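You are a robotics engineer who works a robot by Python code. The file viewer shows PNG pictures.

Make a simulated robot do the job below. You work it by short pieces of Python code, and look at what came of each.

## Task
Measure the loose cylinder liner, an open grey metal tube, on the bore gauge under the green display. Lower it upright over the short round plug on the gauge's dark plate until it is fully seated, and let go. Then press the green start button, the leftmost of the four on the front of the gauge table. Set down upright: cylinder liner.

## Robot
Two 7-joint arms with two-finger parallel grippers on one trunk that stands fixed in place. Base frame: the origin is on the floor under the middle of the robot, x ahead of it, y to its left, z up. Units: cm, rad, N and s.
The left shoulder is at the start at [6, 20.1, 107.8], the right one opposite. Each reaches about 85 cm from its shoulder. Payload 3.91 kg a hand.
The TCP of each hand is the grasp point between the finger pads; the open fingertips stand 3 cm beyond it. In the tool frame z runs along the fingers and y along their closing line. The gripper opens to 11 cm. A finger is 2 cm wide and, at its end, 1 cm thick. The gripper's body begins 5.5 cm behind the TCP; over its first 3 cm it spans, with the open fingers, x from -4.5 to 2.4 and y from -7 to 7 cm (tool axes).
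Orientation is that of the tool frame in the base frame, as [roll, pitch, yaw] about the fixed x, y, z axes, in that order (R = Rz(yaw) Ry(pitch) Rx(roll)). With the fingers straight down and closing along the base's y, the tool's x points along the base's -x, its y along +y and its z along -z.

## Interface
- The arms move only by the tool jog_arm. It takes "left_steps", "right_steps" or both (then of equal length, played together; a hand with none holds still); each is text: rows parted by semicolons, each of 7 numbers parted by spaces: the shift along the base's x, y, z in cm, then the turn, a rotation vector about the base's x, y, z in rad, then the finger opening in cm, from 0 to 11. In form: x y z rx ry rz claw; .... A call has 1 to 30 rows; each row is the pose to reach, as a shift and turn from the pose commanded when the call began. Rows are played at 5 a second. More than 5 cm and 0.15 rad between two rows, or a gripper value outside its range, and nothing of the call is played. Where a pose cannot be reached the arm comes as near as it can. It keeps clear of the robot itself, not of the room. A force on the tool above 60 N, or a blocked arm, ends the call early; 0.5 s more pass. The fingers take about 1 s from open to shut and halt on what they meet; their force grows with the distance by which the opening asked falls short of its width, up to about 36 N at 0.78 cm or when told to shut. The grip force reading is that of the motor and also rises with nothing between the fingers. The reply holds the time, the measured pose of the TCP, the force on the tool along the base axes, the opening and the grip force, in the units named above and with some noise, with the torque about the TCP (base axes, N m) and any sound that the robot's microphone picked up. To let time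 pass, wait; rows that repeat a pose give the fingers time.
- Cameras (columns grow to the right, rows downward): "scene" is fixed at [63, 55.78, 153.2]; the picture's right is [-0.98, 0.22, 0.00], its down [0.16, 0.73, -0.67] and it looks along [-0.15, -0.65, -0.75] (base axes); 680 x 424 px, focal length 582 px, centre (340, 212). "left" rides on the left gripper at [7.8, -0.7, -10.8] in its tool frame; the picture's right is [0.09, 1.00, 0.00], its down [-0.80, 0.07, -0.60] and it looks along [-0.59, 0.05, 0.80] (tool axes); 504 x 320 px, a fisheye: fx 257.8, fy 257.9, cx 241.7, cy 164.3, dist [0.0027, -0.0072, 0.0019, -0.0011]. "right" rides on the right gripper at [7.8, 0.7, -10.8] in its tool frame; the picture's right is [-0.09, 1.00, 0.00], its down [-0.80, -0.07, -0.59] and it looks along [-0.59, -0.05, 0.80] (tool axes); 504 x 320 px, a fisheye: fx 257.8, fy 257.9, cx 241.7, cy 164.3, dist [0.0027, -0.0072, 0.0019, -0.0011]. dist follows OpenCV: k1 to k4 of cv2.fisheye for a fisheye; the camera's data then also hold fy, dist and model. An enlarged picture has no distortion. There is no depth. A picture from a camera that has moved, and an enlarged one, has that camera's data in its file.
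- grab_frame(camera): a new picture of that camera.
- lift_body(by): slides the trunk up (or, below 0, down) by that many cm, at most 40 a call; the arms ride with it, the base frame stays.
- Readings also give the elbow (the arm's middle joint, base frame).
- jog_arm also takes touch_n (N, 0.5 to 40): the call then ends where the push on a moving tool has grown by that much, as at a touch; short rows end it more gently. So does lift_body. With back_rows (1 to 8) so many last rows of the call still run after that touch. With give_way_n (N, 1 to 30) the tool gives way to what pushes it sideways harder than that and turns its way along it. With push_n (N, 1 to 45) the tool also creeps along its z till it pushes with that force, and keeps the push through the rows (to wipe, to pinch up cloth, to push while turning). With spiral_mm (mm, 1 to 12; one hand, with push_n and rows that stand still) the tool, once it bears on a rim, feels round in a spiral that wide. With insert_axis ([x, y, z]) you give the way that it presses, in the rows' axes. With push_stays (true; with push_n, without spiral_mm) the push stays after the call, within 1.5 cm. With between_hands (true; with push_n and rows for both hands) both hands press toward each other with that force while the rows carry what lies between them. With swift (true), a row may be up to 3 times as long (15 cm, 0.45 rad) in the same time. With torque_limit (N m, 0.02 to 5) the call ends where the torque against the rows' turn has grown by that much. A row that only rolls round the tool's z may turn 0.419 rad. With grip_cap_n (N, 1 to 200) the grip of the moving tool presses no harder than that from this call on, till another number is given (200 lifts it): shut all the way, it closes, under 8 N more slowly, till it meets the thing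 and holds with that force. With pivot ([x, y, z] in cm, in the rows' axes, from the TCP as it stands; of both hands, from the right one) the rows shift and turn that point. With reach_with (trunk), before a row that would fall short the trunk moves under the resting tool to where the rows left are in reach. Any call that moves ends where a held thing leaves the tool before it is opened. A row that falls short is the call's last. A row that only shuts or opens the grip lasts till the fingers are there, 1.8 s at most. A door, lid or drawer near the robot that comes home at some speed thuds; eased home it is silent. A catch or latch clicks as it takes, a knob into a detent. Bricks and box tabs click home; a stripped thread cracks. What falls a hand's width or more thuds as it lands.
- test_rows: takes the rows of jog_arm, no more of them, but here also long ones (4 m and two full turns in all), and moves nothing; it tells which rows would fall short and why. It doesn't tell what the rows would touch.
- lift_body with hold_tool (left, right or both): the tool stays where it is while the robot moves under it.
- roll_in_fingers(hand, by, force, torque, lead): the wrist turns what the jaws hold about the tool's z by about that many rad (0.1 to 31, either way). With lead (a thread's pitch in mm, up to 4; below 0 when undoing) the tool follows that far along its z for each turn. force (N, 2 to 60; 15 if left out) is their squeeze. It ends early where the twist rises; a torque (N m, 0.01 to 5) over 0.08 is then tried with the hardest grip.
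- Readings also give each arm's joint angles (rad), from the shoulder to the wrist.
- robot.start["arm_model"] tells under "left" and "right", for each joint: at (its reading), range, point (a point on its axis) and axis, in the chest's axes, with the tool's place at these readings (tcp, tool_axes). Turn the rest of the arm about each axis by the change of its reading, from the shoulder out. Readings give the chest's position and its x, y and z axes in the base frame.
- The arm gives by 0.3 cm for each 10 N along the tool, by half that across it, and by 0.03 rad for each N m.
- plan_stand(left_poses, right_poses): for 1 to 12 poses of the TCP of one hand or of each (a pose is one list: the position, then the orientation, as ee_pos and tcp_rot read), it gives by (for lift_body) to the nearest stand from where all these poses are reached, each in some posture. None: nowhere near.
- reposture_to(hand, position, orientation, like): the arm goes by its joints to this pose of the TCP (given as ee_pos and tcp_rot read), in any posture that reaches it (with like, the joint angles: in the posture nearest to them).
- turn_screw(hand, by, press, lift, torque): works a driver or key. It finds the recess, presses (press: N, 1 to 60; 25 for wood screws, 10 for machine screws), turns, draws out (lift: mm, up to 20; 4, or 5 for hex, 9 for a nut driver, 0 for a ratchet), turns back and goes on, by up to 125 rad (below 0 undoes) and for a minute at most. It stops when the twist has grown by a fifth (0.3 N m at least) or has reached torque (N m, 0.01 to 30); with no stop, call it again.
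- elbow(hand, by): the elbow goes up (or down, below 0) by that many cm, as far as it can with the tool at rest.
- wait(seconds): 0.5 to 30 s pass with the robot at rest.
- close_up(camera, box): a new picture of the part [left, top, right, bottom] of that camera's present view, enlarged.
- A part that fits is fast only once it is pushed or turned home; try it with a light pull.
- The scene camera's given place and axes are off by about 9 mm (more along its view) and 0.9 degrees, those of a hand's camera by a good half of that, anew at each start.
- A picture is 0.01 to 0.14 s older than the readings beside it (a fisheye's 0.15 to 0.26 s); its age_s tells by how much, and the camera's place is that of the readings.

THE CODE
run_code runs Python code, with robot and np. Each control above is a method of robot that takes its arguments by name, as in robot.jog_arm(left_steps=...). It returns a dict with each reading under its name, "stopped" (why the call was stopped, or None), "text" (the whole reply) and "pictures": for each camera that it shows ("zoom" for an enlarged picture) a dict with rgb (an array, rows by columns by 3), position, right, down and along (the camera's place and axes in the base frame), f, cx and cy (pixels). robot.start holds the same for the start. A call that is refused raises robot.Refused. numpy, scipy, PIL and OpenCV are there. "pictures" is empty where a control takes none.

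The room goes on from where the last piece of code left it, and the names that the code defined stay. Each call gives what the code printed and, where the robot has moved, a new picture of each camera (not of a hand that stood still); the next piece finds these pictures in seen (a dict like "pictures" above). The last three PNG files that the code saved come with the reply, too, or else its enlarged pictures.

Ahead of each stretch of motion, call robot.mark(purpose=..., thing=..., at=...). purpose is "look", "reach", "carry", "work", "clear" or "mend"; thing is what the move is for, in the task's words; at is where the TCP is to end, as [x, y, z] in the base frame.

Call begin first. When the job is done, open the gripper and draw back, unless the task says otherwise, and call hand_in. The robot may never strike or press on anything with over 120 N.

Request:
begin()

```text
The code runs in /workdir/runs/start0.
time: 0.0
left_ee_pos: [46.6, 28.07, 106.05]
left_tcp_rot: [-3.141, -0.002, -3.141]
left_ft_force: [0.7, 0.6, 1.0]
left_torque: [0.0, 0.0, 0.0]
left_gripper_width: 10.97
left_grasp_force: 0.1
left_joint angles: [0.007, 0.342, -0.019, 1.604, -0.368, 1.21, 0.11]
left_elbow: [17.35, 30.93, 137.54]
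right_ee_pos: [46.12, -12.31, 102.99]
right_tcp_rot: [3.14, -0.001, -3.141]
right_ft_force: [-0.2, 0.4, -0.3]
right_torque: [0.02, 0.02, 0.03]
right_gripper_width: 11.02
right_grasp_force: 0.0
right_joint angles: [-0.546, 0.513, -0.325, 1.67, -0.206, 1.079, 0.361]
right_elbow: [19.95, -22.18, 138.12]
trunk travel left (down, up): [-52.2, 6.8]
chest position: [0.21, 0.01, 107.76]
chest axes: [[1.0, 0.0, -0.0019], [0.0, 1.0, -0.0004], [0.0019, 0.0004, 1.0]]
at 0 s; pictures: scene, right, left
```

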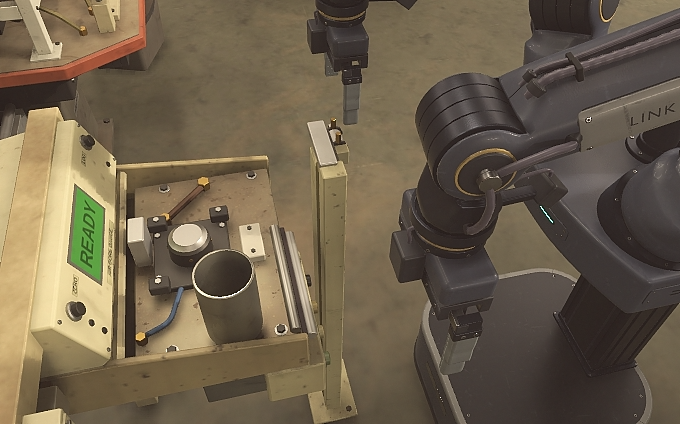

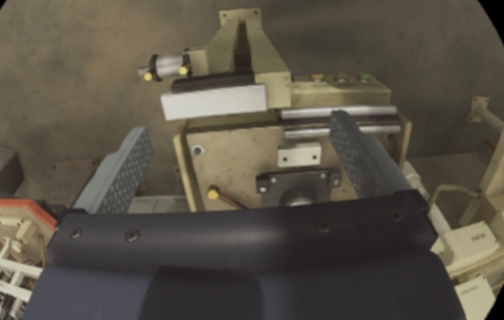

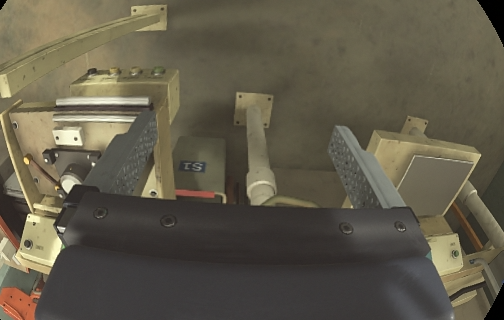

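```python
import numpy as np, cv2
from PIL import Image
print(robot.start.keys())
print(robot.start['arm_model'])
for k,p in robot.start['pictures'].items():
    print(k,{a:b for a,b in p.items() if a!='rgb'})
z=robot.close_up(camera='scene',box=[110,150,360,370]); Z1=z['pictures']['zoom']
print({a:b for a,b in Z1.items() if a!='rgb'},Z1['rgb'].shape)
Image.fromarray(Z1['rgb']).save('z1.png')
z=robot.close_up(camera='left',box=[20,40,200,200]); Z2=z['pictures']['zoom']
Image.fromarray(Z2['rgb']).save('z2.png')
z=robot.close_up(camera='right',box=[230,50,420,220]); Z3=z['pictures']['zoom']
Image.fromarray(Z3['rgb']).save('z3.png')
```

```text
dict_keys(['stopped', 'text', 'time', 'left_ee_pos', 'left_tcp_rot', 'left_ft_force', 'left_torque', 'left_gripper_width', 'left_grasp_force', 'left_joint angles', 'left_elbow', 'right_ee_pos', 'right_tcp_rot', 'right_ft_force', 'right_torque', 'right_gripper_width', 'right_grasp_force', 'right_joint angles', 'right_elbow', 'trunk travel left (down, up)', 'chest position', 'chest axes', 'pictures', 'arm_model'])
{'left': {'at': [0.00681, 0.34278, -0.0185, 1.60396, -0.36861, 1.20882, 0.11013], 'range': [[-2.25147, 2.25147], [-1.46608, 2.05949], [-2.56563, 2.56563], [0.03491, 2.6529], [-2.86234, 2.86234], [-2.00713, 2.00713], [-3.00197, 3.00197]], 'point': [[5.83, 14.58, -15.08], [5.8, 20.1, 0.04], [9.19, 23.39, 9.01], [17.1, 31.07, 29.95], [26.39, 30.05, 26.44], [46.13, 27.87, 18.98], [46.15, 27.88, 11.98]], 'axis': [[-0.0018, 0.3425, 0.9395], [-0.0061, 0.9395, -0.3425], [-0.3344, -0.3247, -0.8847], [-0.0235, 0.9414, -0.3366], [-0.9306, 0.1025, 0.3516], [0.1097, 0.994, 0.0008], [-0.0028, -0.0004, 1.0]], 'slides': [False, False, False, False, False, False, False], 'tcp': [46.19, 27.88, -1.52], 'tool_axes': [[-1.0, -0.0001, -0.0028], [-0.0001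, 1.0, 0.0004], [0.0028, 0.0004, -1.0]]}, 'right': {'at': [-0.54699, 0.51225, -0.32498, 1.6708, -0.20577, 1.07949, 0.36041], 'range': [[-2.25147, 2.25147], [-1.46608, 2.05949], [-2.56563, 2.56563], [0.03491, 2.6529], [-2.86234, 2.86234], [-2.00713, 2.00713], [-3.00197, 3.00197]], 'point': [[5.83, -14.66, -15.09], [5.8, -20.19, 0.02], [10.03, -20.79, 9.22], [19.89, -22.21, 30.68], [28.14, -19.1, 25.99], [45.67, -12.49, 16.03], [45.69, -12.49, 9.03]], 'axis': [[0.0018, 0.3433, -0.9392], [-0.5207, 0.8022, 0.2922], [0.417, -0.0598, 0.907], [-0.2556, 0.9499, 0.1801], [0.8263, 0.3113, -0.4694], [-0.3528, 0.9357, -0.0004], [0.0027, 0.0006, -1.0]], 'slides': [False, False, False, False, False, False, False], 'tcp': [45.73, -12.48, -4.47], 'tool_axes': [[-1.0, -0.0001, -0.0027], [-0.0001, 1.0, 0.0006], [0.0027, 0.0006, -1.0]]}}
scene {'position': array([ 63.  ,  55.78, 153.2 ]), 'right': array([-0.9756,  0.2197,  0.    ]), 'down': array([ 0.1641,  0.7286, -0.665 ]), 'along': array([-0.1461, -0.6487, -0.7469]), 'f': 582.5, 'cx': 340.0, 'cy': 212.0, 'age_s': 0.07}
right {'position': array([ 38.34, -11.77, 113.79]), 'right': array([8.86e-02, 9.96e-01, 2.00e-04]), 'down': array([ 0.8015, -0.0715,  0.5936]), 'along': array([ 0.5913, -0.0524, -0.8047]), 'f': 257.8, 'cx': 241.7, 'cy': 164.3, 'fy': 257.9, 'dist': array([ 0.0027, -0.0072,  0.0019, -0.0011]), 'model': 'fisheye', 'age_s': 0.243}
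left {'position': array([ 38.76,  27.18, 116.74]), 'right': array([-8.710e-02,  9.962e-01, -3.000e-04]), 'down': array([0.802 , 0.0703, 0.5932]), 'along': array([ 0.5909,  0.0514, -0.8051]), 'f': 257.8, 'cx': 241.7, 'cy': 164.3, 'fy': 257.9, 'dist': array([ 0.0027, -0.0072,  0.0019, -0.0011]), 'model': 'fisheye', 'age_s': 0.181}
{'position': array([ 63.  ,  55.78, 153.2 ]), 'right': array([-0.9756,  0.2197,  0.    ]), 'down': array([ 0.1641,  0.7286, -0.665 ]), 'along': array([-0.1461, -0.6487, -0.7469]), 'f': 1122.6, 'cx': 542.4, 'cy': 119.5, 'age_s': 0.07} (424, 680, 3)
at 0 s; pictures: z1.png, z2.png, z3.png
```

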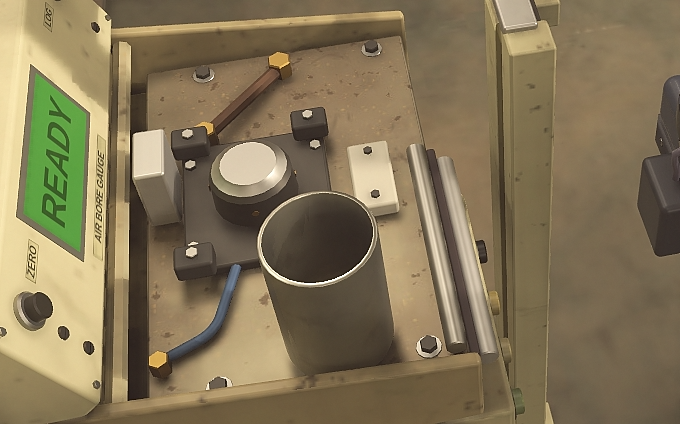

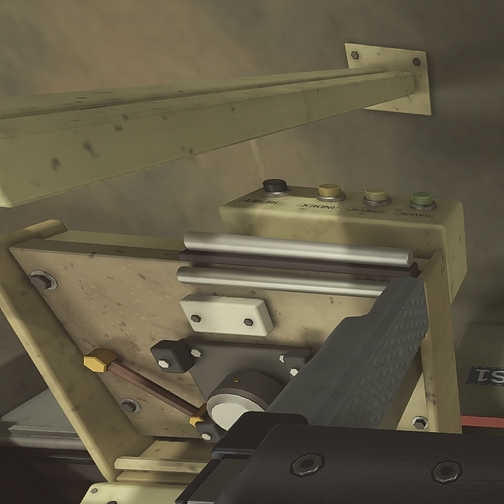

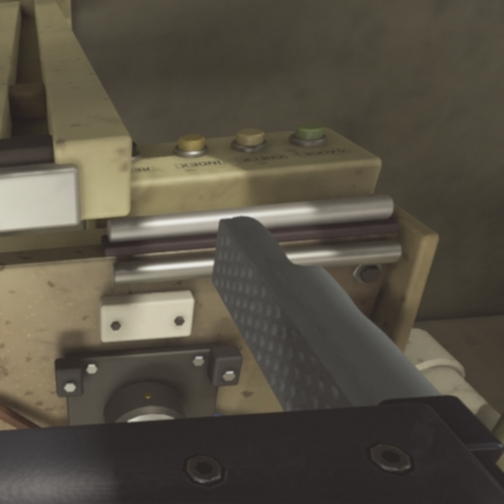

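```python
def ray(p,u,v):
    if p.get('model')=='fisheye':
        K=np.array([[p['f'],0,p['cx']],[0,p['fy'],p['cy']],[0,0,1.]])
        x,y=cv2.fisheye.undistortPoints(np.array([[[u,v]]],float),K,np.array(p['dist']).reshape(4,1))[0,0]
    else:
        x=(u-p['cx'])/p['f']; y=(v-p['cy'])/p.get('fy',p['f'])
    d=x*np.array(p['right'])+y*np.array(p['down'])+np.array(p['along'])
    return np.array(p['position'],float),d/np.linalg.norm(d)
def proj(p,P):
    P=np.atleast_2d(np.array(P,float))-p['position']
    c=np.stack([P@p['right'],P@p['down'],P@p['along']],1)
    if p.get('model')=='fisheye':
        K=np.array([[p['f'],0,p['cx']],[0,p['fy'],p['cy']],[0,0,1.]])
        return cv2.fisheye.distortPoints((c[:,:2]/c[:,2:]).reshape(-1,1,2),K,np.array(p['dist']).reshape(4,1)).reshape(-1,2)
    return np.stack([p['cx']+p['f']*c[:,0]/c[:,2],p['cy']+p.get('fy',p['f'])*c[:,1]/c[:,2]],1)
def tri(*obs):
    A=np.zeros((3,3));b=np.zeros(3);rs=[ray(*o) for o in obs]
    for o,d in rs:
        M=np.eye(3)-np.outer(d,d);A+=M;b+=M@o
    X=np.linalg.solve(A,b)
    return X.round(2),[round(float(np.linalg.norm(np.cross(X-o,d))),2) for o,d in rs]
def onz(p,u,v,z):
    o,d=ray(p,u,v);return o+d*(z-o[2])/d[2]
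def zoom(cam,box,name=None,scale=1):
    p=robot.close_up(camera=cam,box=box)['pictures']['zoom']
    if name:
        im=Image.fromarray(p['rgb'])
        if scale!=1: im=im.resize((im.width*scale,im.height*scale),Image.LANCZOS)
        im.save(name)
    return p
S0=robot.start['pictures']
print('white block screw A',tri((Z1,367.5,150),(Z2,196,319),(Z3,116,325)))
print('white block screw B',tri((Z1,375,194),(Z2,249,322),(Z3,179,321)))
print('green',tri((Z1,520,401),(Z2,422,197),(Z3,310,133)))
print('yellow2',tri((Z1,494,303),(Z2,329,190),(Z3,191,141)))
print('bolt',tri((Z1,371,46),(Z2,40,280)))
print('bolt2',tri((Z1,428,343),(Z3,368,272)))
print('brass',tri((Z1,279,61),(Z2,95,362)))
print('plate screw',tri((Z1,308,114),(Z2,162,362),(Z3,69,387)))
print('plate screw2',tri((Z1,315,144),(Z2,197,353),(Z3,92,369)))
print('plug top',tri((Z1,247,163),(Z2,232,415)))
Z4=zoom('scene',[170,235,290,355],'z1.png',2)
Z5=zoom('scene',[140,205,250,275],'z2.png',2)
Z6=zoom('scene',[265,100,385,424],'z3.png',2)
```

```text
white block screw A (array([63.17, -7.29, 79.99]), [0.87, 0.6, 0.6])
white block screw B (array([63.13, -2.39, 80.01]), [0.87, 0.62, 0.56])
green (array([53.88, 11.35, 66.27]), [1.03, 0.7, 0.52])
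yellow2 (array([54.02,  1.13, 65.91]), [1.15, 0.63, 0.73])
bolt (array([ 62.05, -25.06,  75.67]), [0.27, 0.27])
bolt2 (array([61.1 , 11.91, 79.05]), [0.84, 0.84])
brass (array([ 70.87, -23.13,  77.38]), [0.23, 0.23])
plate screw (array([ 67.73, -11.27,  81.51]), [0.76, 0.77, 0.5])
plate screw2 (array([67.58, -9.2 , 79.73]), [0.77, 0.66, 0.52])
plug top (array([73.89, -7.44, 81.27]), [0.06, 0.06])
at 0 s; pictures: z1.png, z2.png, z3.png
```

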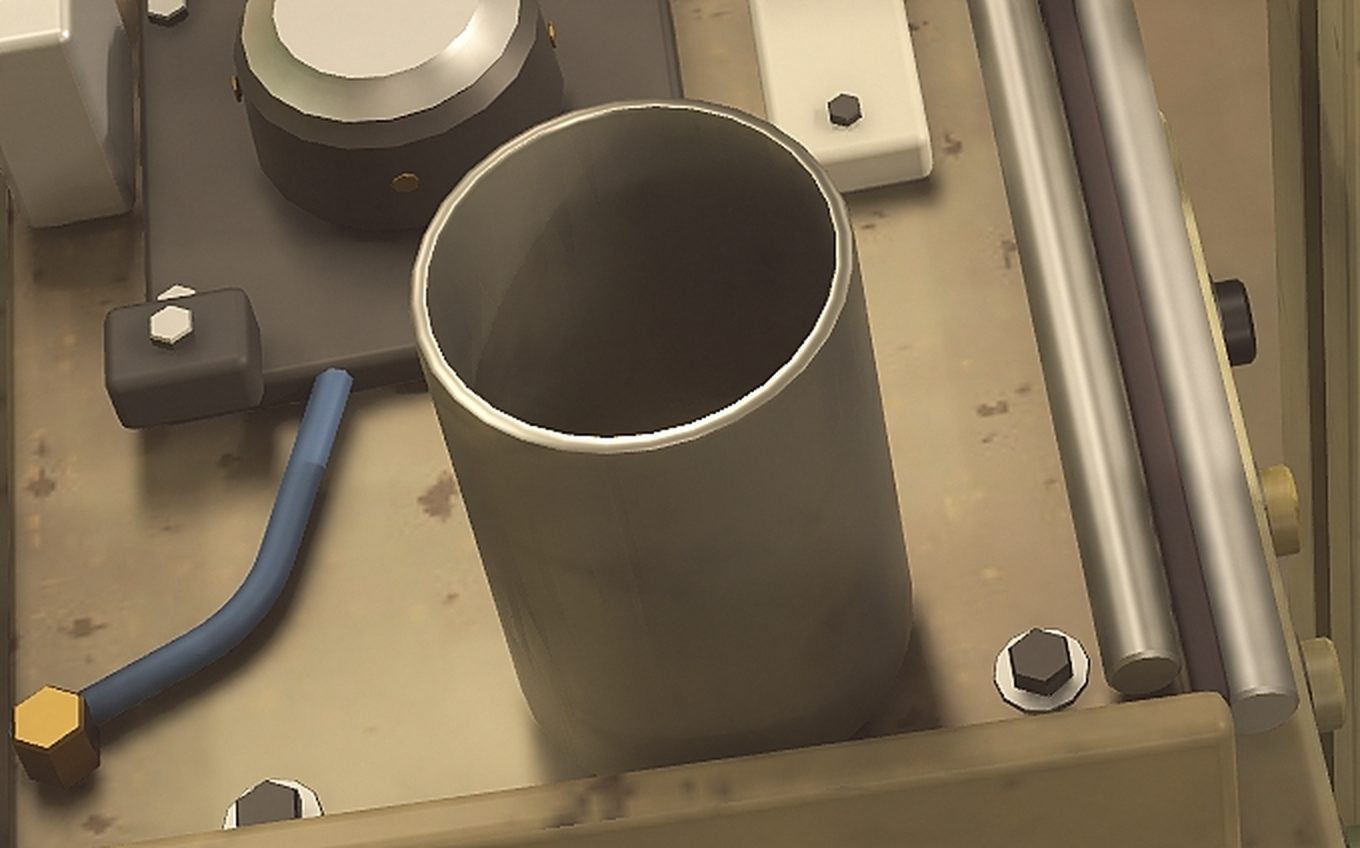

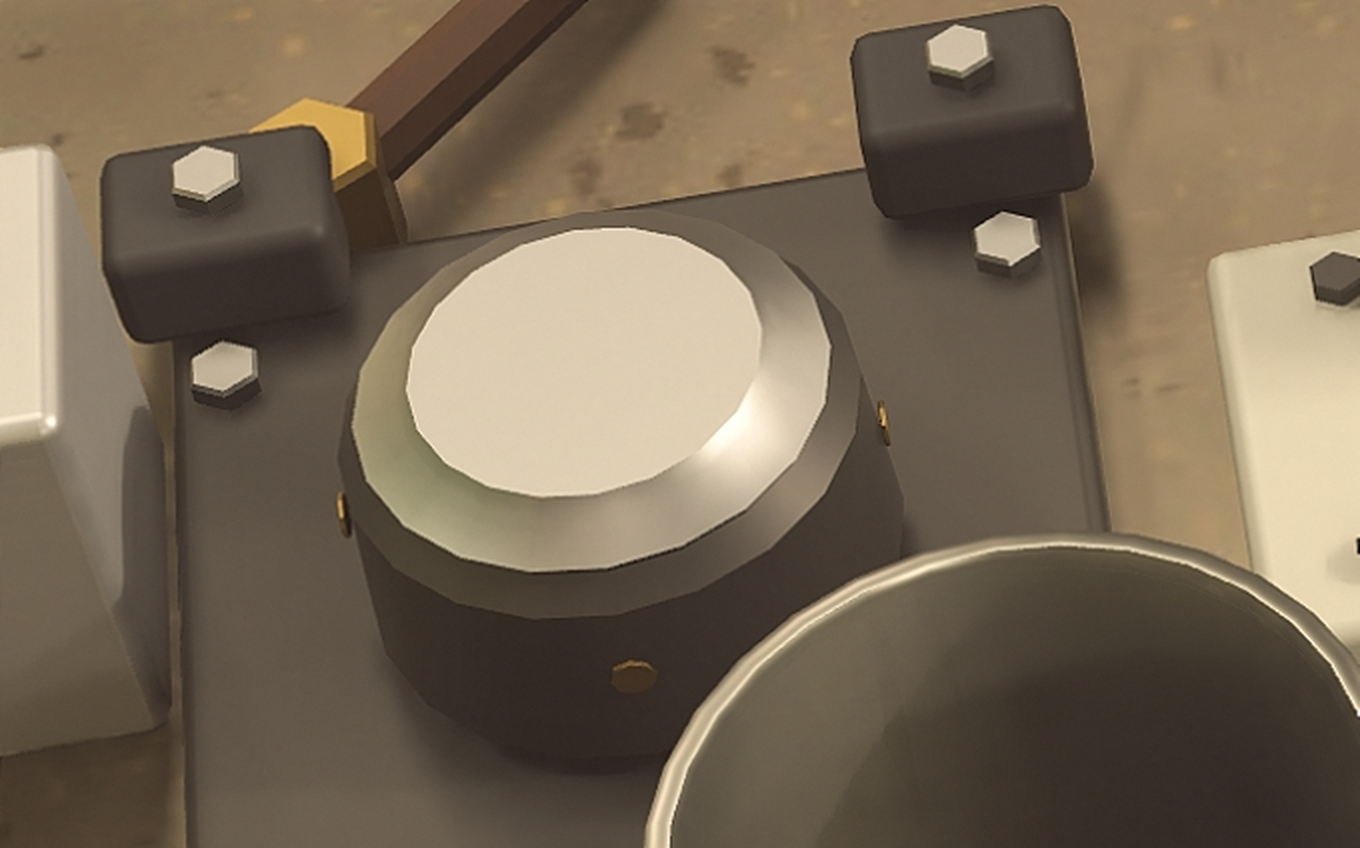

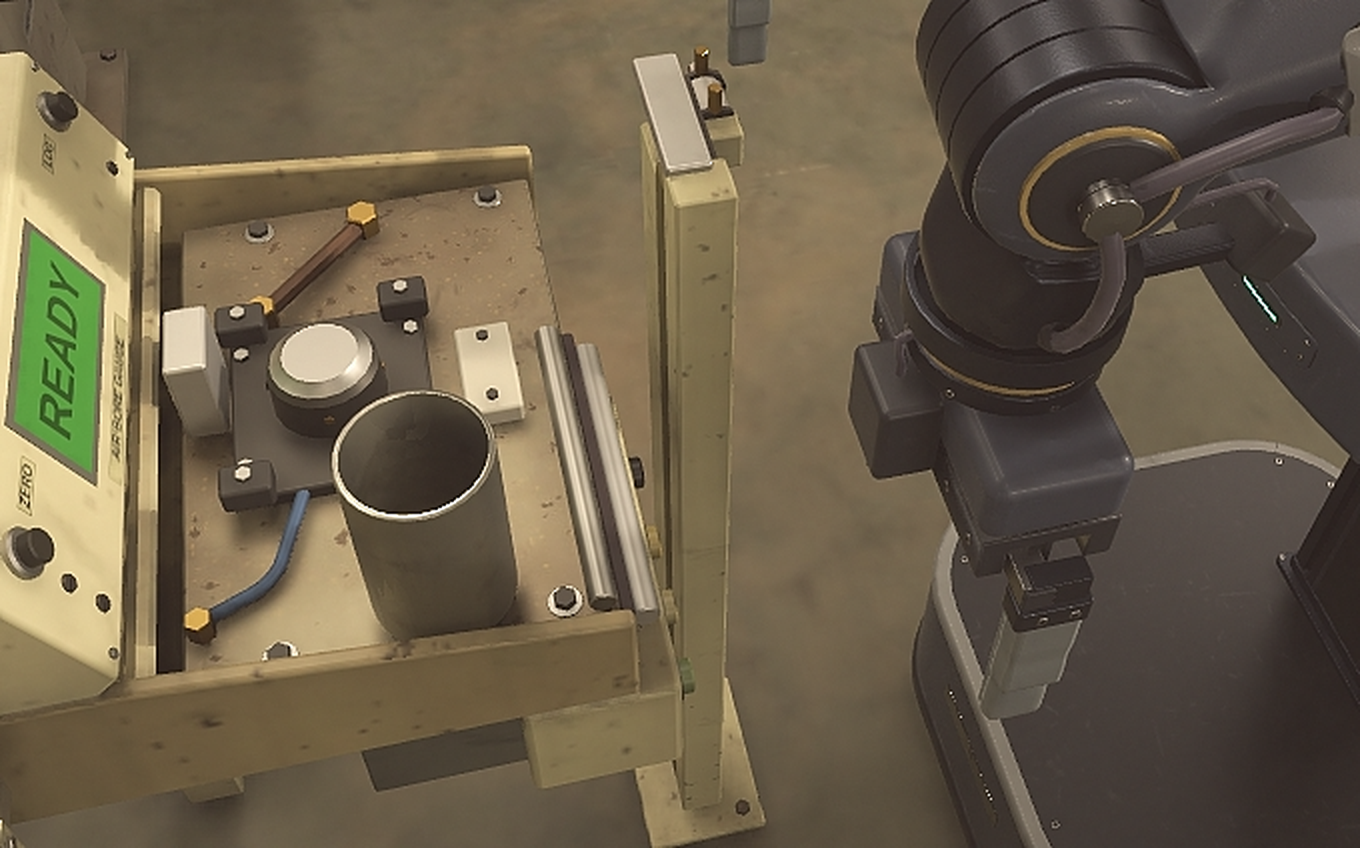

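```python
L1=zoom('left',[35,110,115,190],'z1.png',2)
R1=zoom('right',[250,125,350,215],'z2.png',2)
L2=zoom('left',[80,50,180,130],'z3.png',2)
```

```text
at 0 s; pictures: z1.png, z2.png, z3.png
```

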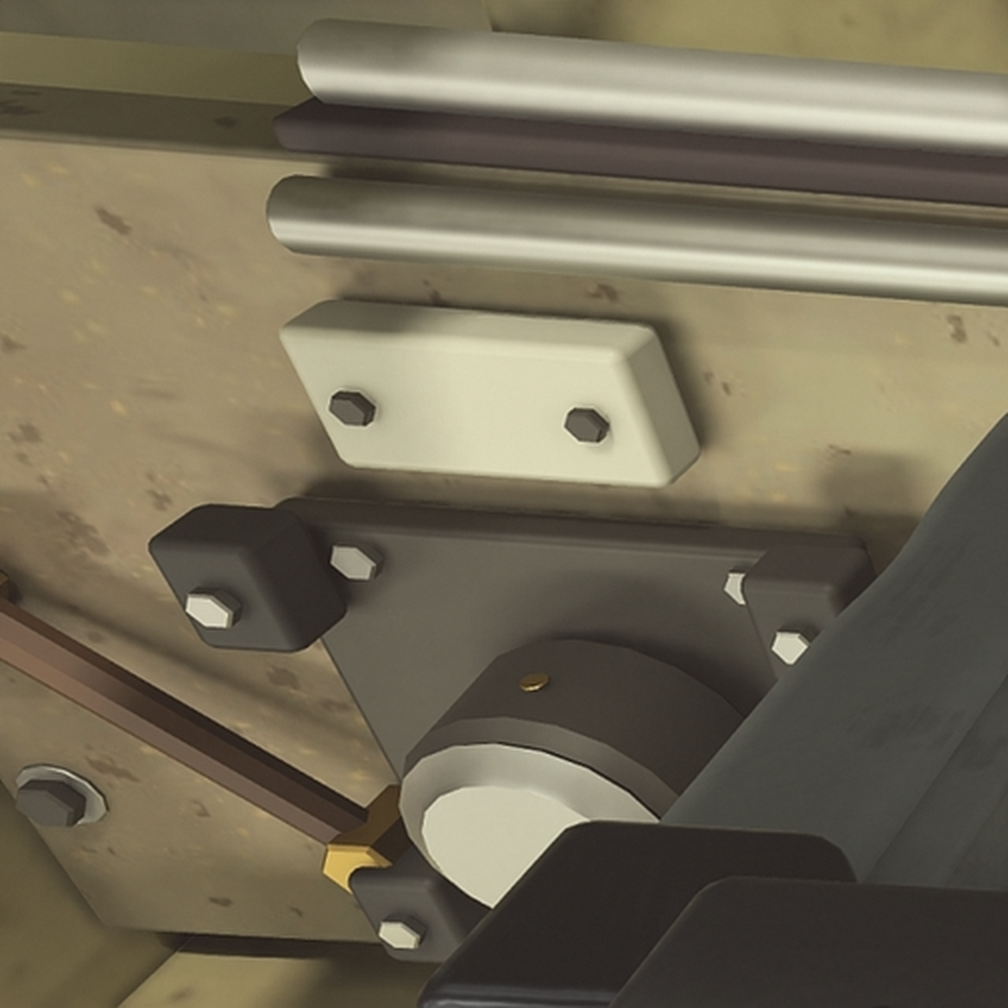

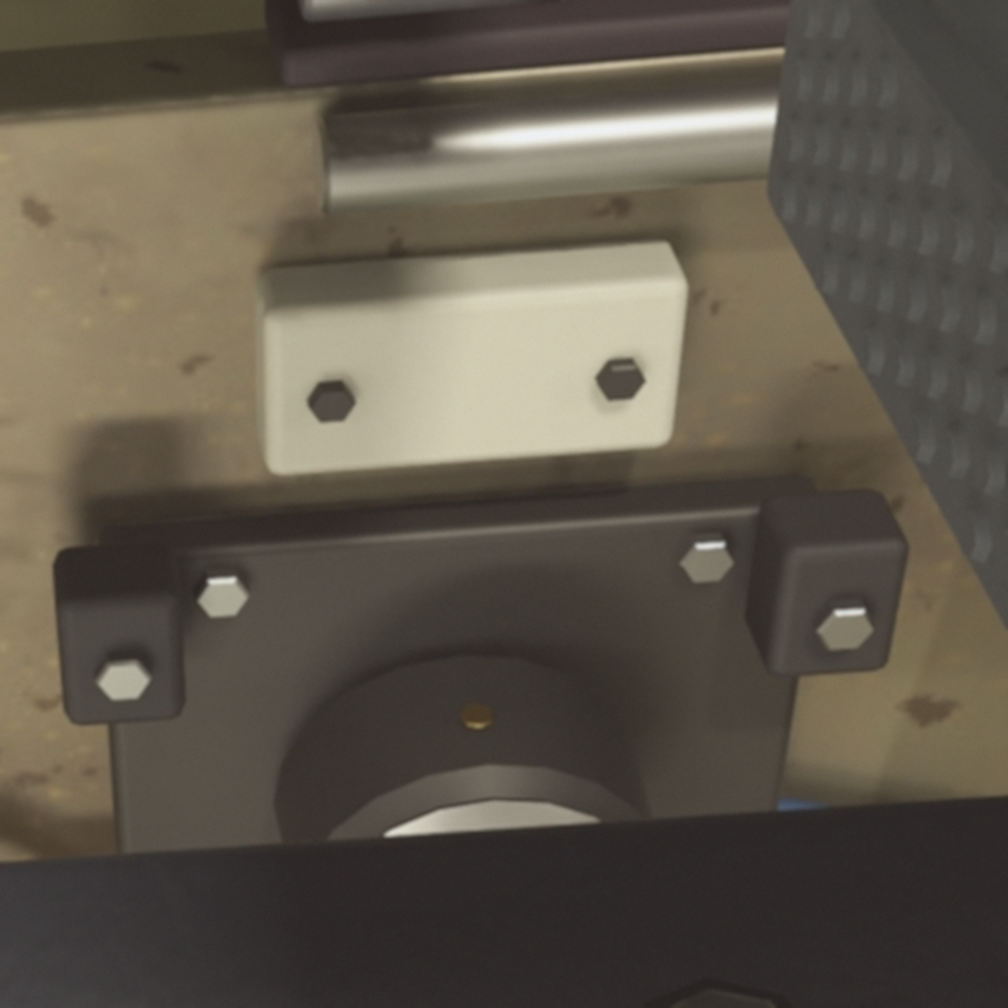

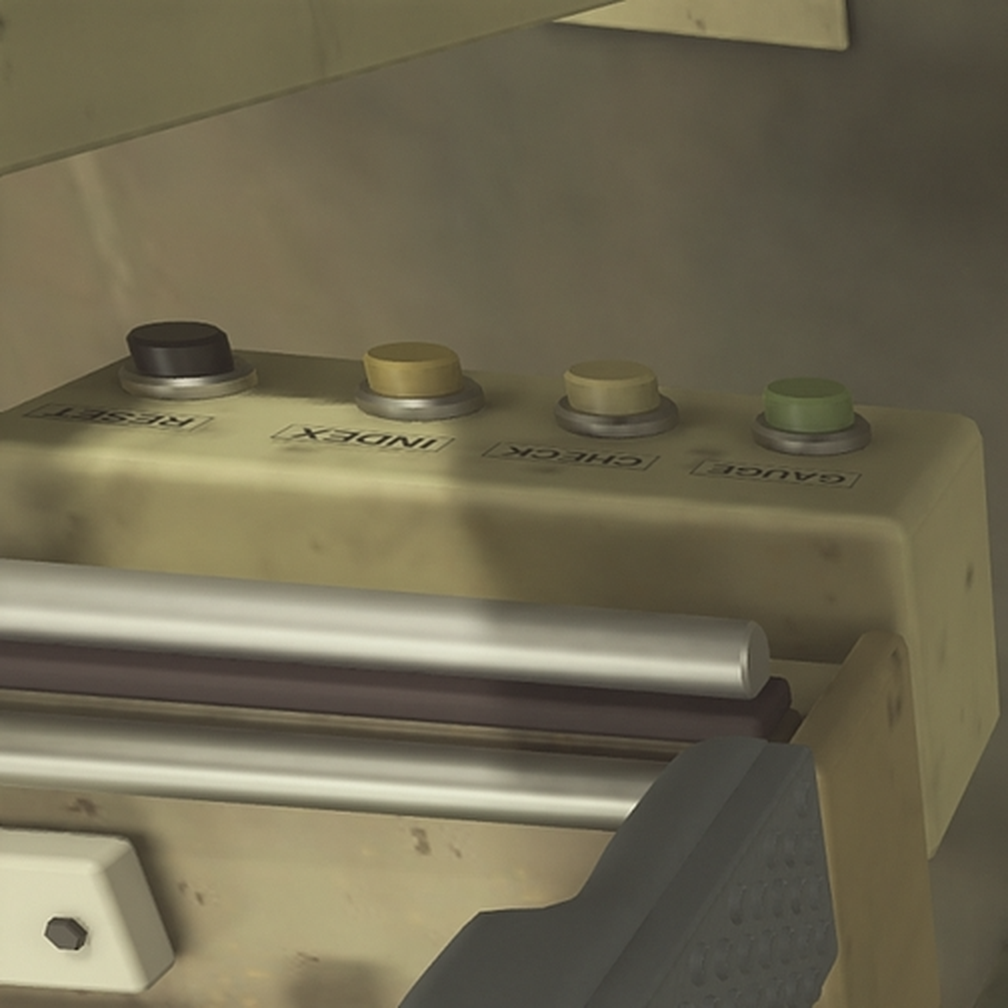

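```python
R2=zoom('right',[130,0,300,140],'z1.png',2)
Z7=zoom('scene',[290,70,390,190],'z2.png',2)
Z8=zoom('scene',[290,300,500,424],'z3.png',2)
```

```text
at 0 s; pictures: z1.png, z2.png, z3.png
```

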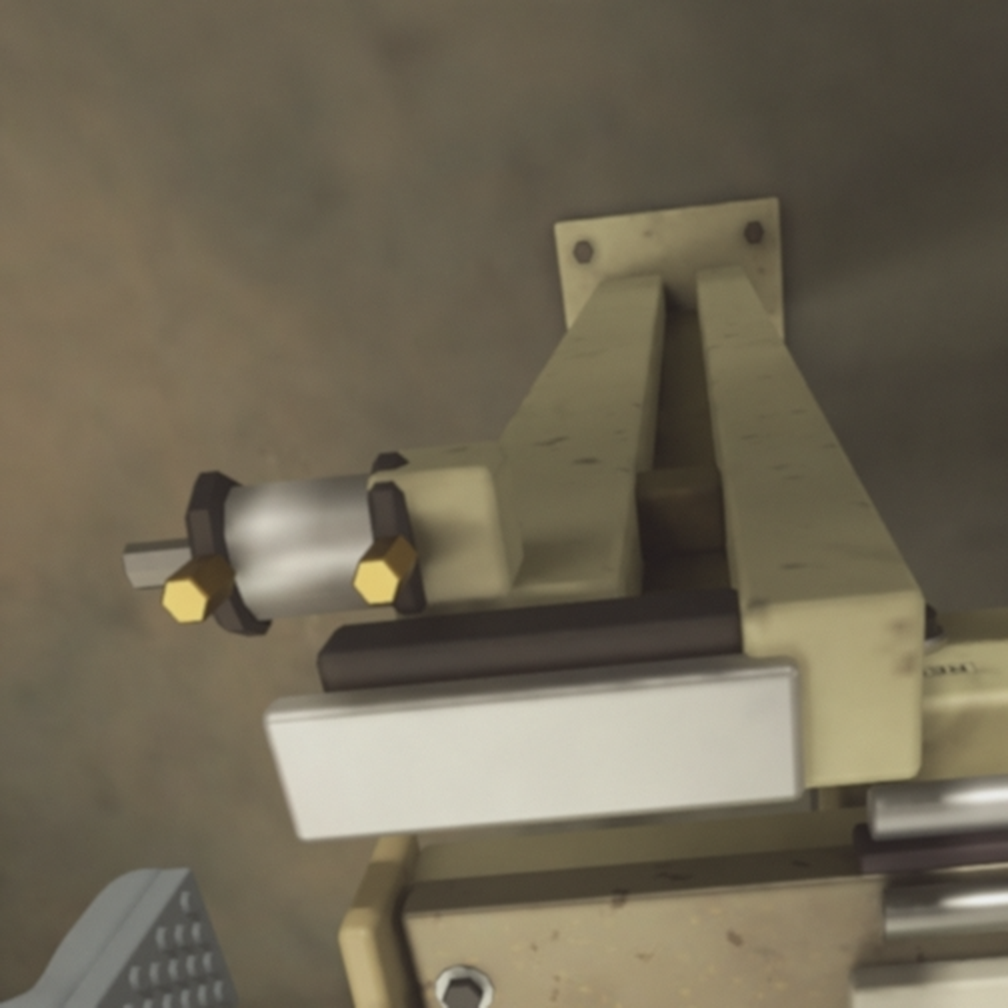

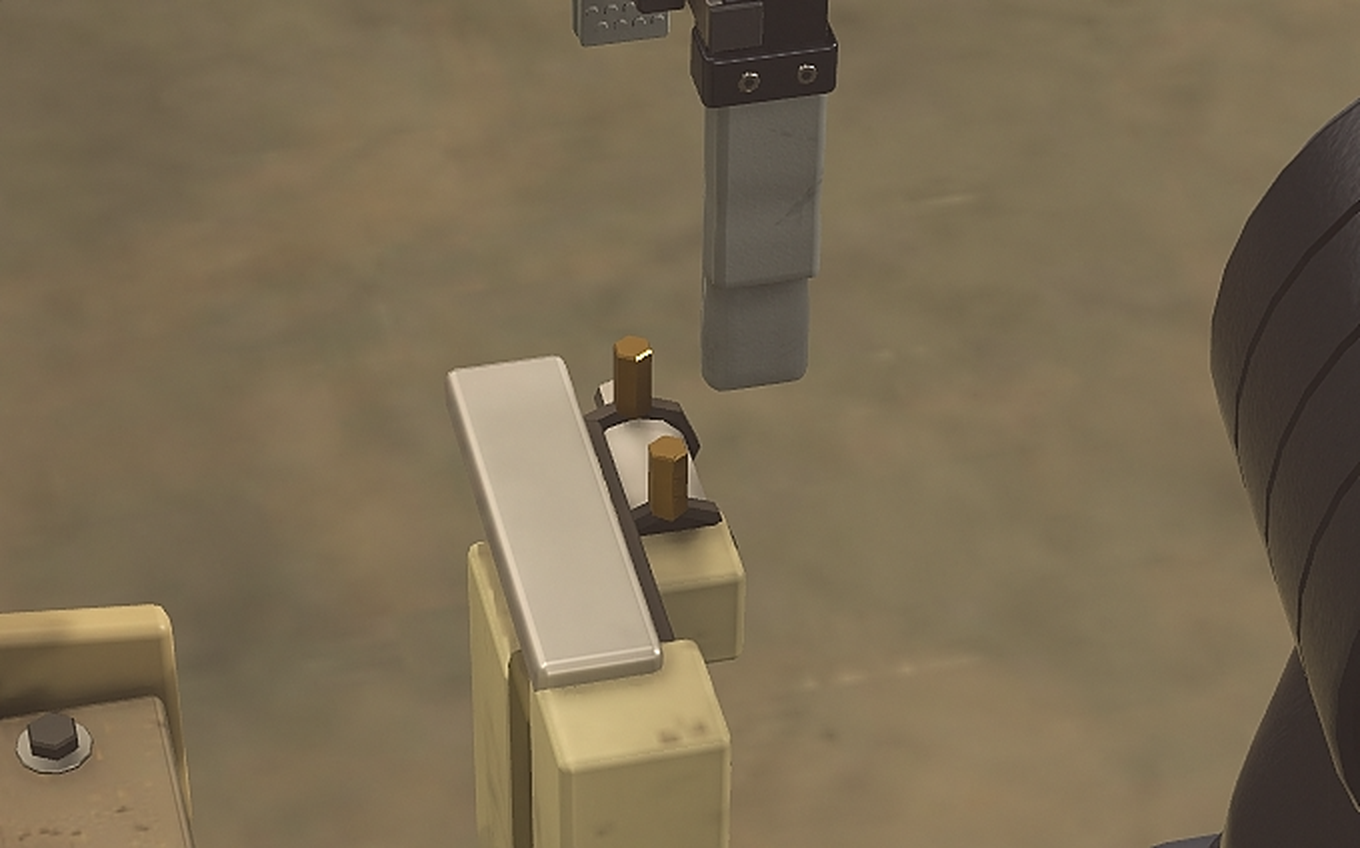

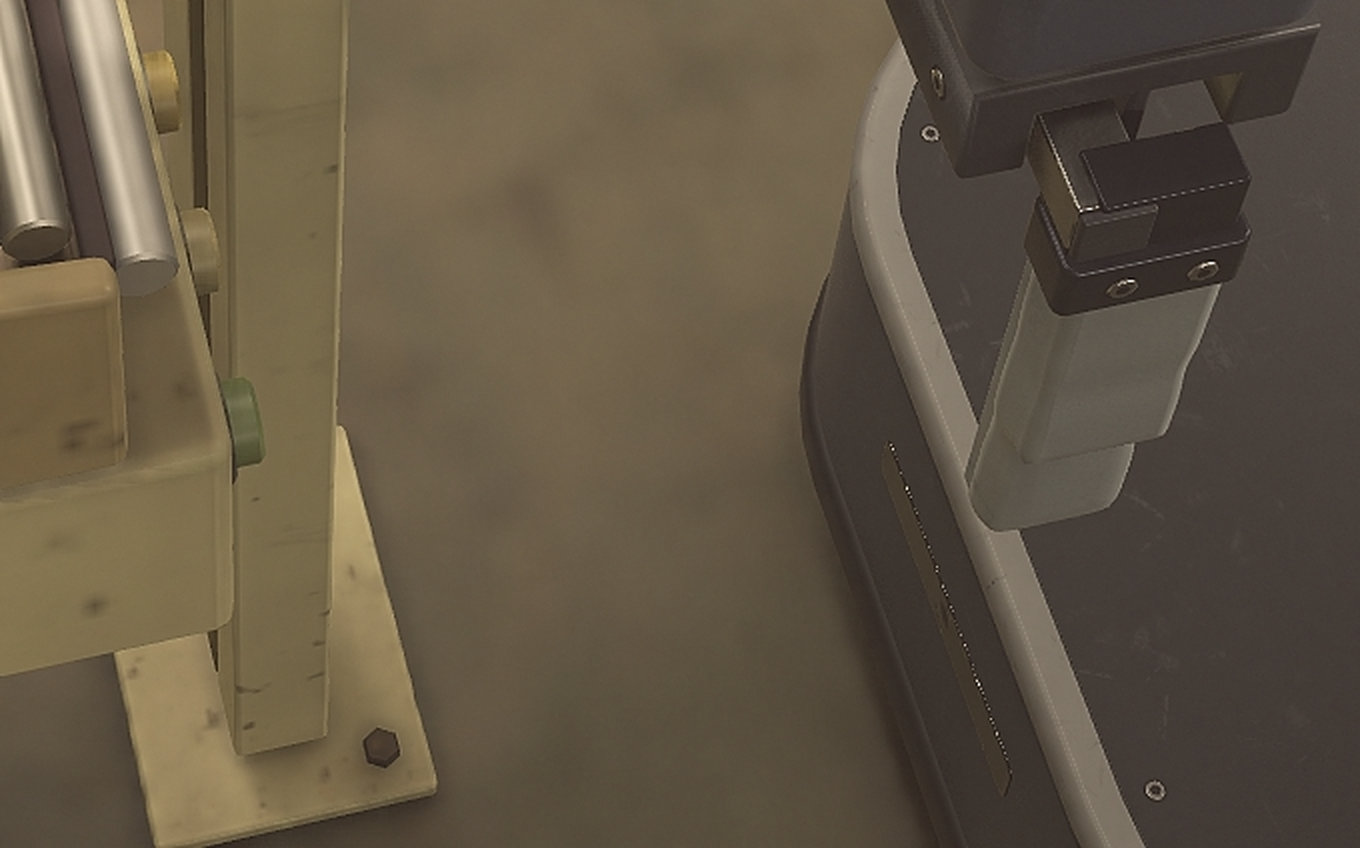

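```python
from scipy.spatial.transform import Rotation as Rot
from scipy.optimize import least_squares
def Rm(rpy): return Rot.from_euler('xyz',rpy).as_matrix()
RL0=Rm(robot.start['left_tcp_rot']);RR0=Rm(robot.start['right_tcp_rot'])
def tag(p,cam,R=np.eye(3)): p['cam']=cam;p['R']=R;return p
for p in (Z1,Z4,Z5,Z6,Z7,Z8,S0['scene']): tag(p,0)
for p in (Z2,L1,L2,S0['left']): tag(p,1,RL0)
for p in (Z3,R1,R2,S0['right']): tag(p,2,RR0)
def h(p,u,v): return (p,u/2,v/2)
OBS={
'wA':[h(Z5,1336,273),h(L1,349,410),h(R1,331,404)],
'wB':[h(Z4,844,107),h(L1,584,427),h(R1,622,383)],
'cFR':[h(Z5,958,51),h(L1,206,610),h(R1,123,682)],
'sFR':[h(Z5,1006,239),h(L1,351,564),h(R1,222,599)],
'cFL':[h(L1,789,648),h(R1,847,631)],
'cBR':[h(Z5,205,173),h(L1,398,935)],
'jetF':[h(Z5,886,422),h(L1,534,681),h(R1,477,715)],
'boltFR':[h(Z7,52,730),(Z2,39,280),h(R2,462,993)],
'boltFL':[h(Z4,1040,655),(Z3,369,273)],
'boltBR':[(Z1,203,71),h(L1,44,803)],
'brass':[(Z1,279,61),(Z2,95,362)],
'green':[h(Z8,256,420),h(L2,807,388),(Z3,310,130)],
'yel':[h(Z4,1292,509),h(L2,411,354),(Z3,191,138)],
'footL':[h(Z8,381,744),(Z2,416,62),h(R2,754,232)],
'footR':[(Z2,355,55),h(R2,583,251)],
'footC':[h(Z8,437,788),(Z2,426,51),h(R2,778,199)],
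'p1':[h(Z7,631,348),h(R2,186,600)],
'p2':[h(Z7,667,447),h(R2,377,582)],
'postC':[h(Z7,728,745),h(R2,918,597)],
}
def corr(p,C):
    c=C[p['cam']];R=p['R'];q=dict(p)
    D=R@Rot.from_rotvec(c[3:]).as_matrix()@R.T
    q['position']=np.array(p['position'])+R@c[:3]
    for k in('right','down','along'): q[k]=D@np.array(p[k])
    return q
def angres(p,u,v,X):
    o,d=ray(p,u,v);e=(X-o)/np.linalg.norm(X-o);return (e-d)
FIX=[] # (obs, X, sigma)
# finger tips seen by the scene camera
pr=np.array(robot.start['right_ee_pos']);pl=np.array(robot.start['left_ee_pos'])
FIX.append((h(Z7,625,41),pr+[0,-5.5,-3],0.004))
FIX.append((h(Z7,760,386),pr+[0,6.2,-2.9],0.004))
FIX.append((h(Z8,1050,519),pl+[0,6.3,-2.8],0.007))
def BA(extra=None):
    names=list(OBS)
    X0=np.array([tri(*OBS[n])[0] for n in names])
    def res(x):
        C=x[:18].reshape(3,6);X=dict(zip(names,x[18:].reshape(-1,3)));r=[]
        cache={}
        def cp(p):
            if id(p) not in cache: cache[id(p)]=corr(p,C)
            return cache[id(p)]
        for n in names:
            for p,u,v in OBS[n]: r+=list(angres(cp(p),u,v,X[n])/0.0015)
        for (p,u,v),P,s in FIX: r+=list(angres(cp(p),u,v,P)/s)
        r+=list(C[0,:3]/0.7)+list(C[0,3:]/0.011)
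        for i in(1,2): r+=list(C[i,:3]/0.35)+list(C[i,3:]/0.007)
        r+=[(X['wA'][2]-X['wB'][2])/.03,(X['cFR'][2]-X['cFL'][2])/.03,(X['cFR'][2]-X['cBR'][2])/.03,(X['boltFR'][2]-X['boltFL'][2])/.05,(X['boltFR'][2]-X['boltBR'][2])/.05,(X['footC'][2]-1)/0.7]
        if extra: r+=extra(C,X)
        return np.array(r)
    s=least_squares(res,np.r_[np.zeros(18),X0.ravel()],x_scale='jac')
    return s.x[:18].reshape(3,6),dict(zip(names,s.x[18:].reshape(-1,3))),s
C,X,s=BA()
np.set_printoptions(precision=3,suppress=True)
print(C,s.cost)
for n in X: print(n,X[n],[round(np.linalg.norm(angres(corr(p,C),u,v,X[n]))*1000,1) for p,u,v in OBS[n]])
for (p,u,v),P,sg in FIX: print(proj(corr(p,C),P)*2,u*2,v*2)
```

```text
[[-0.243  0.437 -0.005 -0.002  0.011 -0.008]
 [-0.103 -0.147  0.018 -0.003 -0.005 -0.001]
 [-0.205  0.044  0.118  0.002  0.002  0.   ]] 6.156930024346041
wA [62.449 -6.991 80.672] [np.float64(0.2), np.float64(0.4), np.float64(0.2)]
wB [62.439 -2.152 80.673] [np.float64(0.6), np.float64(0.4), np.float64(0.1)]
cFR [ 66.935 -10.773  82.272] [np.float64(0.8), np.float64(0.6), np.float64(0.5)]
sFR [66.757 -8.867 80.439] [np.float64(0.6), np.float64(0.1), np.float64(0.2)]
cFL [66.86   1.658 82.274] [np.float64(0.3), np.float64(0.3)]
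cBR [ 76.888 -10.704  82.272] [np.float64(0.4), np.float64(0.3)]
jetF [68.468 -4.528 82.079] [np.float64(0.3), np.float64(0.2), np.float64(0.1)]
boltFR [ 60.355 -20.847  79.336] [np.float64(1.1), np.float64(0.5), np.float64(0.2)]
boltFL [60.227 11.855 79.336] [np.float64(1.8), np.float64(1.0)]
boltBR [ 75.942 -20.927  79.339] [np.float64(0.5), np.float64(0.4)]
brass [ 68.948 -19.826  80.209] [np.float64(0.4), np.float64(0.3)]
green [53.212 11.423 66.642] [np.float64(0.8), np.float64(1.0), np.float64(1.4)]
yel [53.188  1.365 66.435] [np.float64(0.5), np.float64(1.2), np.float64(1.1)]
footL [44.059 -6.505  2.134] [np.float64(0.5), np.float64(0.6), np.float64(0.5)]
footR [ 44.041 -19.438   1.929] [np.float64(0.2), np.float64(0.1)]
footC [42.107 -4.537  0.978] [np.float64(0.3), np.float64(0.7), np.float64(0.5)]
p1 [ 44.975 -22.295  87.999] [np.float64(0.1), np.float64(0.0)]
p2 [ 44.956 -18.343  88.063] [np.float64(0.1), np.float64(0.0)]
postC [46.076 -7.617 88.5  ] [np.float64(0.3), np.float64(0.1)]
[[625.463  52.321]] 625.0 41.0
[[753.177 383.72 ]] 760.0 386.0
[[1041.09   517.959]] 1050.0 519.0
at 0 s; pictures: none, as the robot has not moved
```

```python
def circ(p,pts,z):
    q=corr(p,C);P=np.array([onz(q,u/2,v/2,z)[:2] for u,v in pts])
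    A=np.c_[2*P,np.ones(len(P))];s=np.linalg.lstsq(A,(P**2).sum(1),rcond=None)[0]
    r=np.sqrt(s[2]+s[0]**2+s[1]**2)
    return np.r_[s[:2],z,r,np.std(np.linalg.norm(P-s[:2],axis=1))]
topS=[(406,385),(416,337),(445,291),(486,256),(535,235),(615,227),(684,242),(727,270),(754,300),(761,345),(742,402),(706,449),(650,481),(575,497),(494,486),(449,463),(417,430)]
topL=[(422,830),(430,805),(452,789),(490,784),(530,791),(560,808),(436,862),(462,888),(490,906)]
for z in (83.5,84,84.5,85,85.5): print('plug',circ(Z5,topS,z),circ(L1,topL,z))
body=[(339,457),(362,525),(400,572),(460,604),(530,619),(620,614),(700,587),(770,546),(825,494),(856,435),(861,375),(845,315)]
for z in (83,83.5,84): print('body',circ(Z5,body,z),circ(L1,[(404,765),(420,740),(455,722),(500,717),(550,724),(600,742),(645,768),(675,795)],z))
rim=[(411,295),(422,240),(460,182),(520,134),(590,106),(660,98),(740,111),(800,146),(840,195),(853,245),(840,310),(800,368),(740,416),(680,442),(610,453),(540,443),(470,408),(428,358)]
for z in (90,91,92,93,94,95): print('rim',circ(Z4,rim,z))
bot=[(913,610),(908,650),(893,690),(868,725),(525,700),(540,725),(570,755)]
for z in (78,78.5,79): print('bot',circ(Z4,bot,z))
print('table spot',tri(*[(corr(p,C),u,v) for p,u,v in [h(L1,113,219),h(R1,37,211)]]),tri(*[(corr(p,C),u,v) for p,u,v in [h(L1,603,292),h(R1,617,207)]]))
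print('side wall',tri(*[(corr(p,C),u,v) for p,u,v in [h(Z4,1228,712),h(L2,900,645),(Z3,436,238)]]))
print('post plate',tri(*[(corr(p,C),u,v) for p,u,v in [h(Z7,540,668),h(R2,800,795)]]))
```

```text
plug [72.003 -5.211 83.5    2.253  0.041] [72.655 -5.333 83.5    2.214  0.047]
plug [71.936 -4.771 84.     2.237  0.041] [72.147 -4.845 84.     2.181  0.046]
plug [71.87  -4.33  84.5    2.221  0.041] [71.638 -4.358 84.5    2.147  0.046]
plug [71.804 -3.889 85.     2.205  0.04 ] [71.13  -3.871 85.     2.114  0.045]
plug [71.737 -3.449 85.5    2.188  0.04 ] [70.621 -3.384 85.5    2.081  0.044]
body [71.893 -4.677 83.     3.295  0.02 ] [72.035 -4.69  83.     3.238  0.013]
body [71.828 -4.244 83.5    3.272  0.02 ] [71.543 -4.22  83.5    3.19   0.012]
body [71.763 -3.81  84.     3.248  0.02 ] [71.052 -3.749 84.     3.142  0.012]
rim [66.826  8.273 90.     4.092  0.02 ]
rim [66.762  9.032 91.     4.028  0.02 ]
rim [66.697  9.791 92.     3.963  0.02 ]
rim [66.633 10.549 93.     3.898  0.019]
rim [66.568 11.308 94.     3.833  0.019]
rim [66.504 12.067 95.     3.769  0.019]
bot [66.781  8.724 78.     4.109  0.031]
bot [66.754  9.04  78.5    4.081  0.031]
bot [66.727  9.356 79.     4.054  0.03 ]
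table spot (array([ 59.37, -11.7 ,  78.78]), [0.01, 0.01]) (array([60.14, -2.  , 78.85]), [0.03, 0.03])
side wall (array([56.37, 15.36, 79.59]), [1.27, 2.11, 1.04])
post plate (array([ 49.77, -10.14,  89.26]), [0.04, 0.04])
at 0 s; pictures: none, as the robot has not moved
```

```python
def T(*obs): return tri(*[(corr(p,C),u,v) for p,u,v in obs])
print('wall front top',T(h(Z4,1228,712),(Z3,436,238)))
print('wall front bottom',T(h(Z8,124,460),h(L2,900,640)))
for y in (14.5,15.5,16.5):
    for u,v in [(1215,694),(700,763),(200,838)]:
        o,d=ray(corr(Z4,C),u/2,v/2);print(y,o+d*(y-o[1])/d[1])
def Rt(tilt,yaw):
    return Rot.from_euler('z',yaw,degrees=True).as_matrix()@Rot.from_euler('y',-tilt,degrees=True).as_matrix()@np.diag([-1.,1,-1])
def fmt(rows): return '; '.join(' '.join('%.4f'%a for a in r) for r in rows)
def row(p0,R0,p,R,g): return list(np.array(p)-p0)+list(Rot.from_matrix(R@R0.T).as_rotvec())+[g]
Rg=Rt(40,-15);print(Rg)
G=np.array([66.74,9.2,89.0]);PL=np.array([71.9,-4.55,90.2])
Rb=Rt(70,0)
ps=[(G-8*Rg[:,2],Rg),(G,Rg),(G+[0,0,7.5],Rg),(PL+[0,0,6.3],Rg),(PL,Rg),(PL-9*Rg[:,2],Rg),([52,11,92],Rt(50,-8)),([45,11.4,78],Rt(60,0)),([46,11.4,67.6],Rb),([51,11.4,67.6],Rb)]
print(robot.test_rows(left_steps=fmt([row(pl,RL0,p,R,11) for p,R in ps]))['text'])
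```

```text
wall front top (array([56.95, 14.69, 80.67]), [0.02, 0.02])
wall front bottom (array([57.06, 15.02, 73.06]), [0.05, 0.05])
14.5 [57.182 14.5   81.155]
14.5 [67.197 14.5   82.397]
14.5 [76.406 14.5   83.249]
15.5 [57.315 15.5   82.882]
15.5 [67.091 15.5   84.094]
15.5 [76.079 15.5   84.926]
16.5 [57.449 16.5   84.609]
16.5 [66.985 16.5   85.791]
16.5 [75.752 16.5   86.602]
[[-0.74   0.259  0.621]
 [ 0.198  0.966 -0.166]
 [-0.643  0.    -0.766]]
every row is in reach
at 0 s; pictures: scene
```

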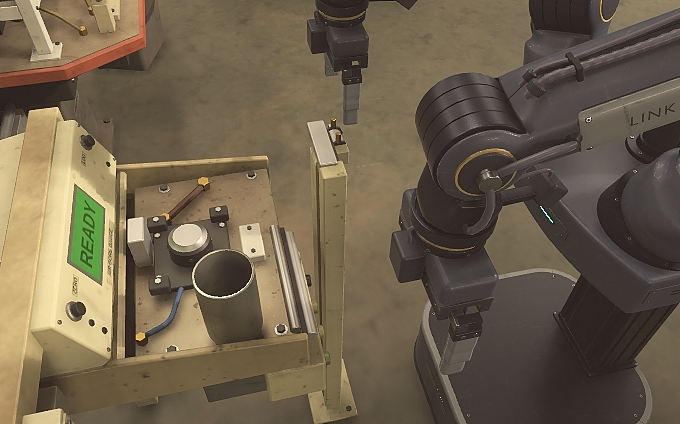

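```python
from scipy.spatial.transform import Slerp
from scipy.interpolate import PchipInterpolator
cmd={'p':pl.copy(),'R':RL0.copy(),'g':11.0}
def show(r):
    for k in ('stopped','time','left_ee_pos','left_tcp_rot','left_ft_force','left_torque','left_gripper_width','left_grasp_force','left_joint angles','left_elbow'): print(k,r.get(k))
def path(wps,step=3.0,rstep=0.1,nmin=3):
    P=[cmd['p']]+[np.array(w[0],float) for w in wps]
    RV=[np.zeros(3)]+[Rot.from_matrix(w[1]@cmd['R'].T).as_rotvec() for w in wps]
    Gs=[cmd['g']]+[w[2] for w in wps]
    d=[max(np.linalg.norm(P[i+1]-P[i])/step,np.linalg.norm(RV[i+1]-RV[i])/rstep,1e-3) for i in range(len(wps))]
    s=np.r_[0,np.cumsum(d)]
    f=PchipInterpolator(s,np.c_[np.array(P)-P[0],RV,Gs])
    n=max(nmin,int(np.ceil(s[-1]*1.3)))
    t=np.arange(1,n+1)/n; e=0.4*t+0.6*(3*t**2-2*t**3)
    rows=f(e*s[-1]);rows[:,6]=np.clip(rows[:,6],0,11)
    return rows
def go(wps,step=3.0,rstep=0.1,nmin=3,**kw):
    rows=path(wps,step,rstep,nmin)
    r=robot.jog_arm(left_steps=fmt(rows),**kw)
    if r['stopped']:
        cmd['p']=np.array(r['left_ee_pos']);cmd['R']=Rm(r['left_tcp_rot'])
    else:
        cmd['p']=np.array(wps[-1][0],float);cmd['R']=wps[-1][1]
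    cmd['g']=wps[-1][2]
    show(r);return r
pre=G-9*Rg[:,2]
robot.mark(purpose='reach',thing='cylinder liner',at=list(pre))
r1=go([(pre,Rg,11)],step=3.5)
print(pre,Rot.from_matrix(Rg).as_euler('xyz'))
```

```text
stopped None
time 3.1
left_ee_pos [61.01, 10.59, 95.95]
left_tcp_rot [-3.138, 0.702, 2.884]
left_ft_force [-0.8, 0.4, -0.2]
left_torque [0.02, -0.01, 0.0]
left_gripper_width 10.97
left_grasp_force 0.1
left_joint angles [-0.367, 0.742, -0.279, 1.71, -0.703, 0.084, 0.524]
left_elbow [27.74, 21.08, 133.96]
[61.152 10.697 95.894] [3.142 0.698 2.88 ]
at 3 s; pictures: scene, left
```

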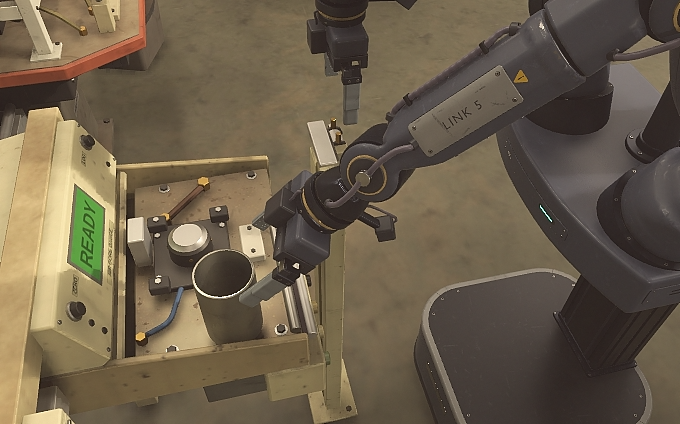

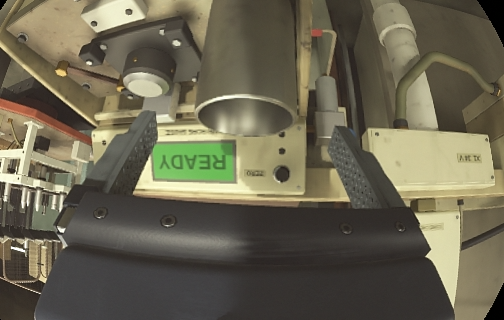

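```python
RL1=Rm(r1['left_tcp_rot'])
def overlay(p,circles,name,pts=(),sc=2):
    im=np.array(Image.fromarray(p['rgb']).resize((p['rgb'].shape[1]*sc,p['rgb'].shape[0]*sc),Image.LANCZOS))
    q=corr(p,C);a=np.linspace(0,2*np.pi,48,endpoint=False)
    for x,y,z,r in circles:
        for u,v in proj(q,np.c_[x+r*np.cos(a),y+r*np.sin(a),z+0*a])*sc: cv2.circle(im,(int(round(u)),int(round(v))),2,(255,0,0),-1)
    for P in pts:
        u,v=proj(q,P)[0]*sc;cv2.circle(im,(int(round(u)),int(round(v))),3,(0,255,255),-1)
    Image.fromarray(im).save(name)
L3=tag(zoom('left',[170,0,320,150]),1,RL1);L4=tag(zoom('left',[75,0,205,130]),1,RL1)
cs=[(66.74,9.2,91.2,4.02),(71.9,-4.55,84.25,2.22),(71.9,-4.55,83.15,3.29),(71.9,-4.55,80.0,3.29)]
overlay(L3,cs,'z1.png');overlay(L4,cs,'z2.png',[X[n] for n in ('wA','wB','cFR','sFR','cFL','cBR','jetF')])
```

```text
at 3 s; pictures: z1.png, z2.png
```

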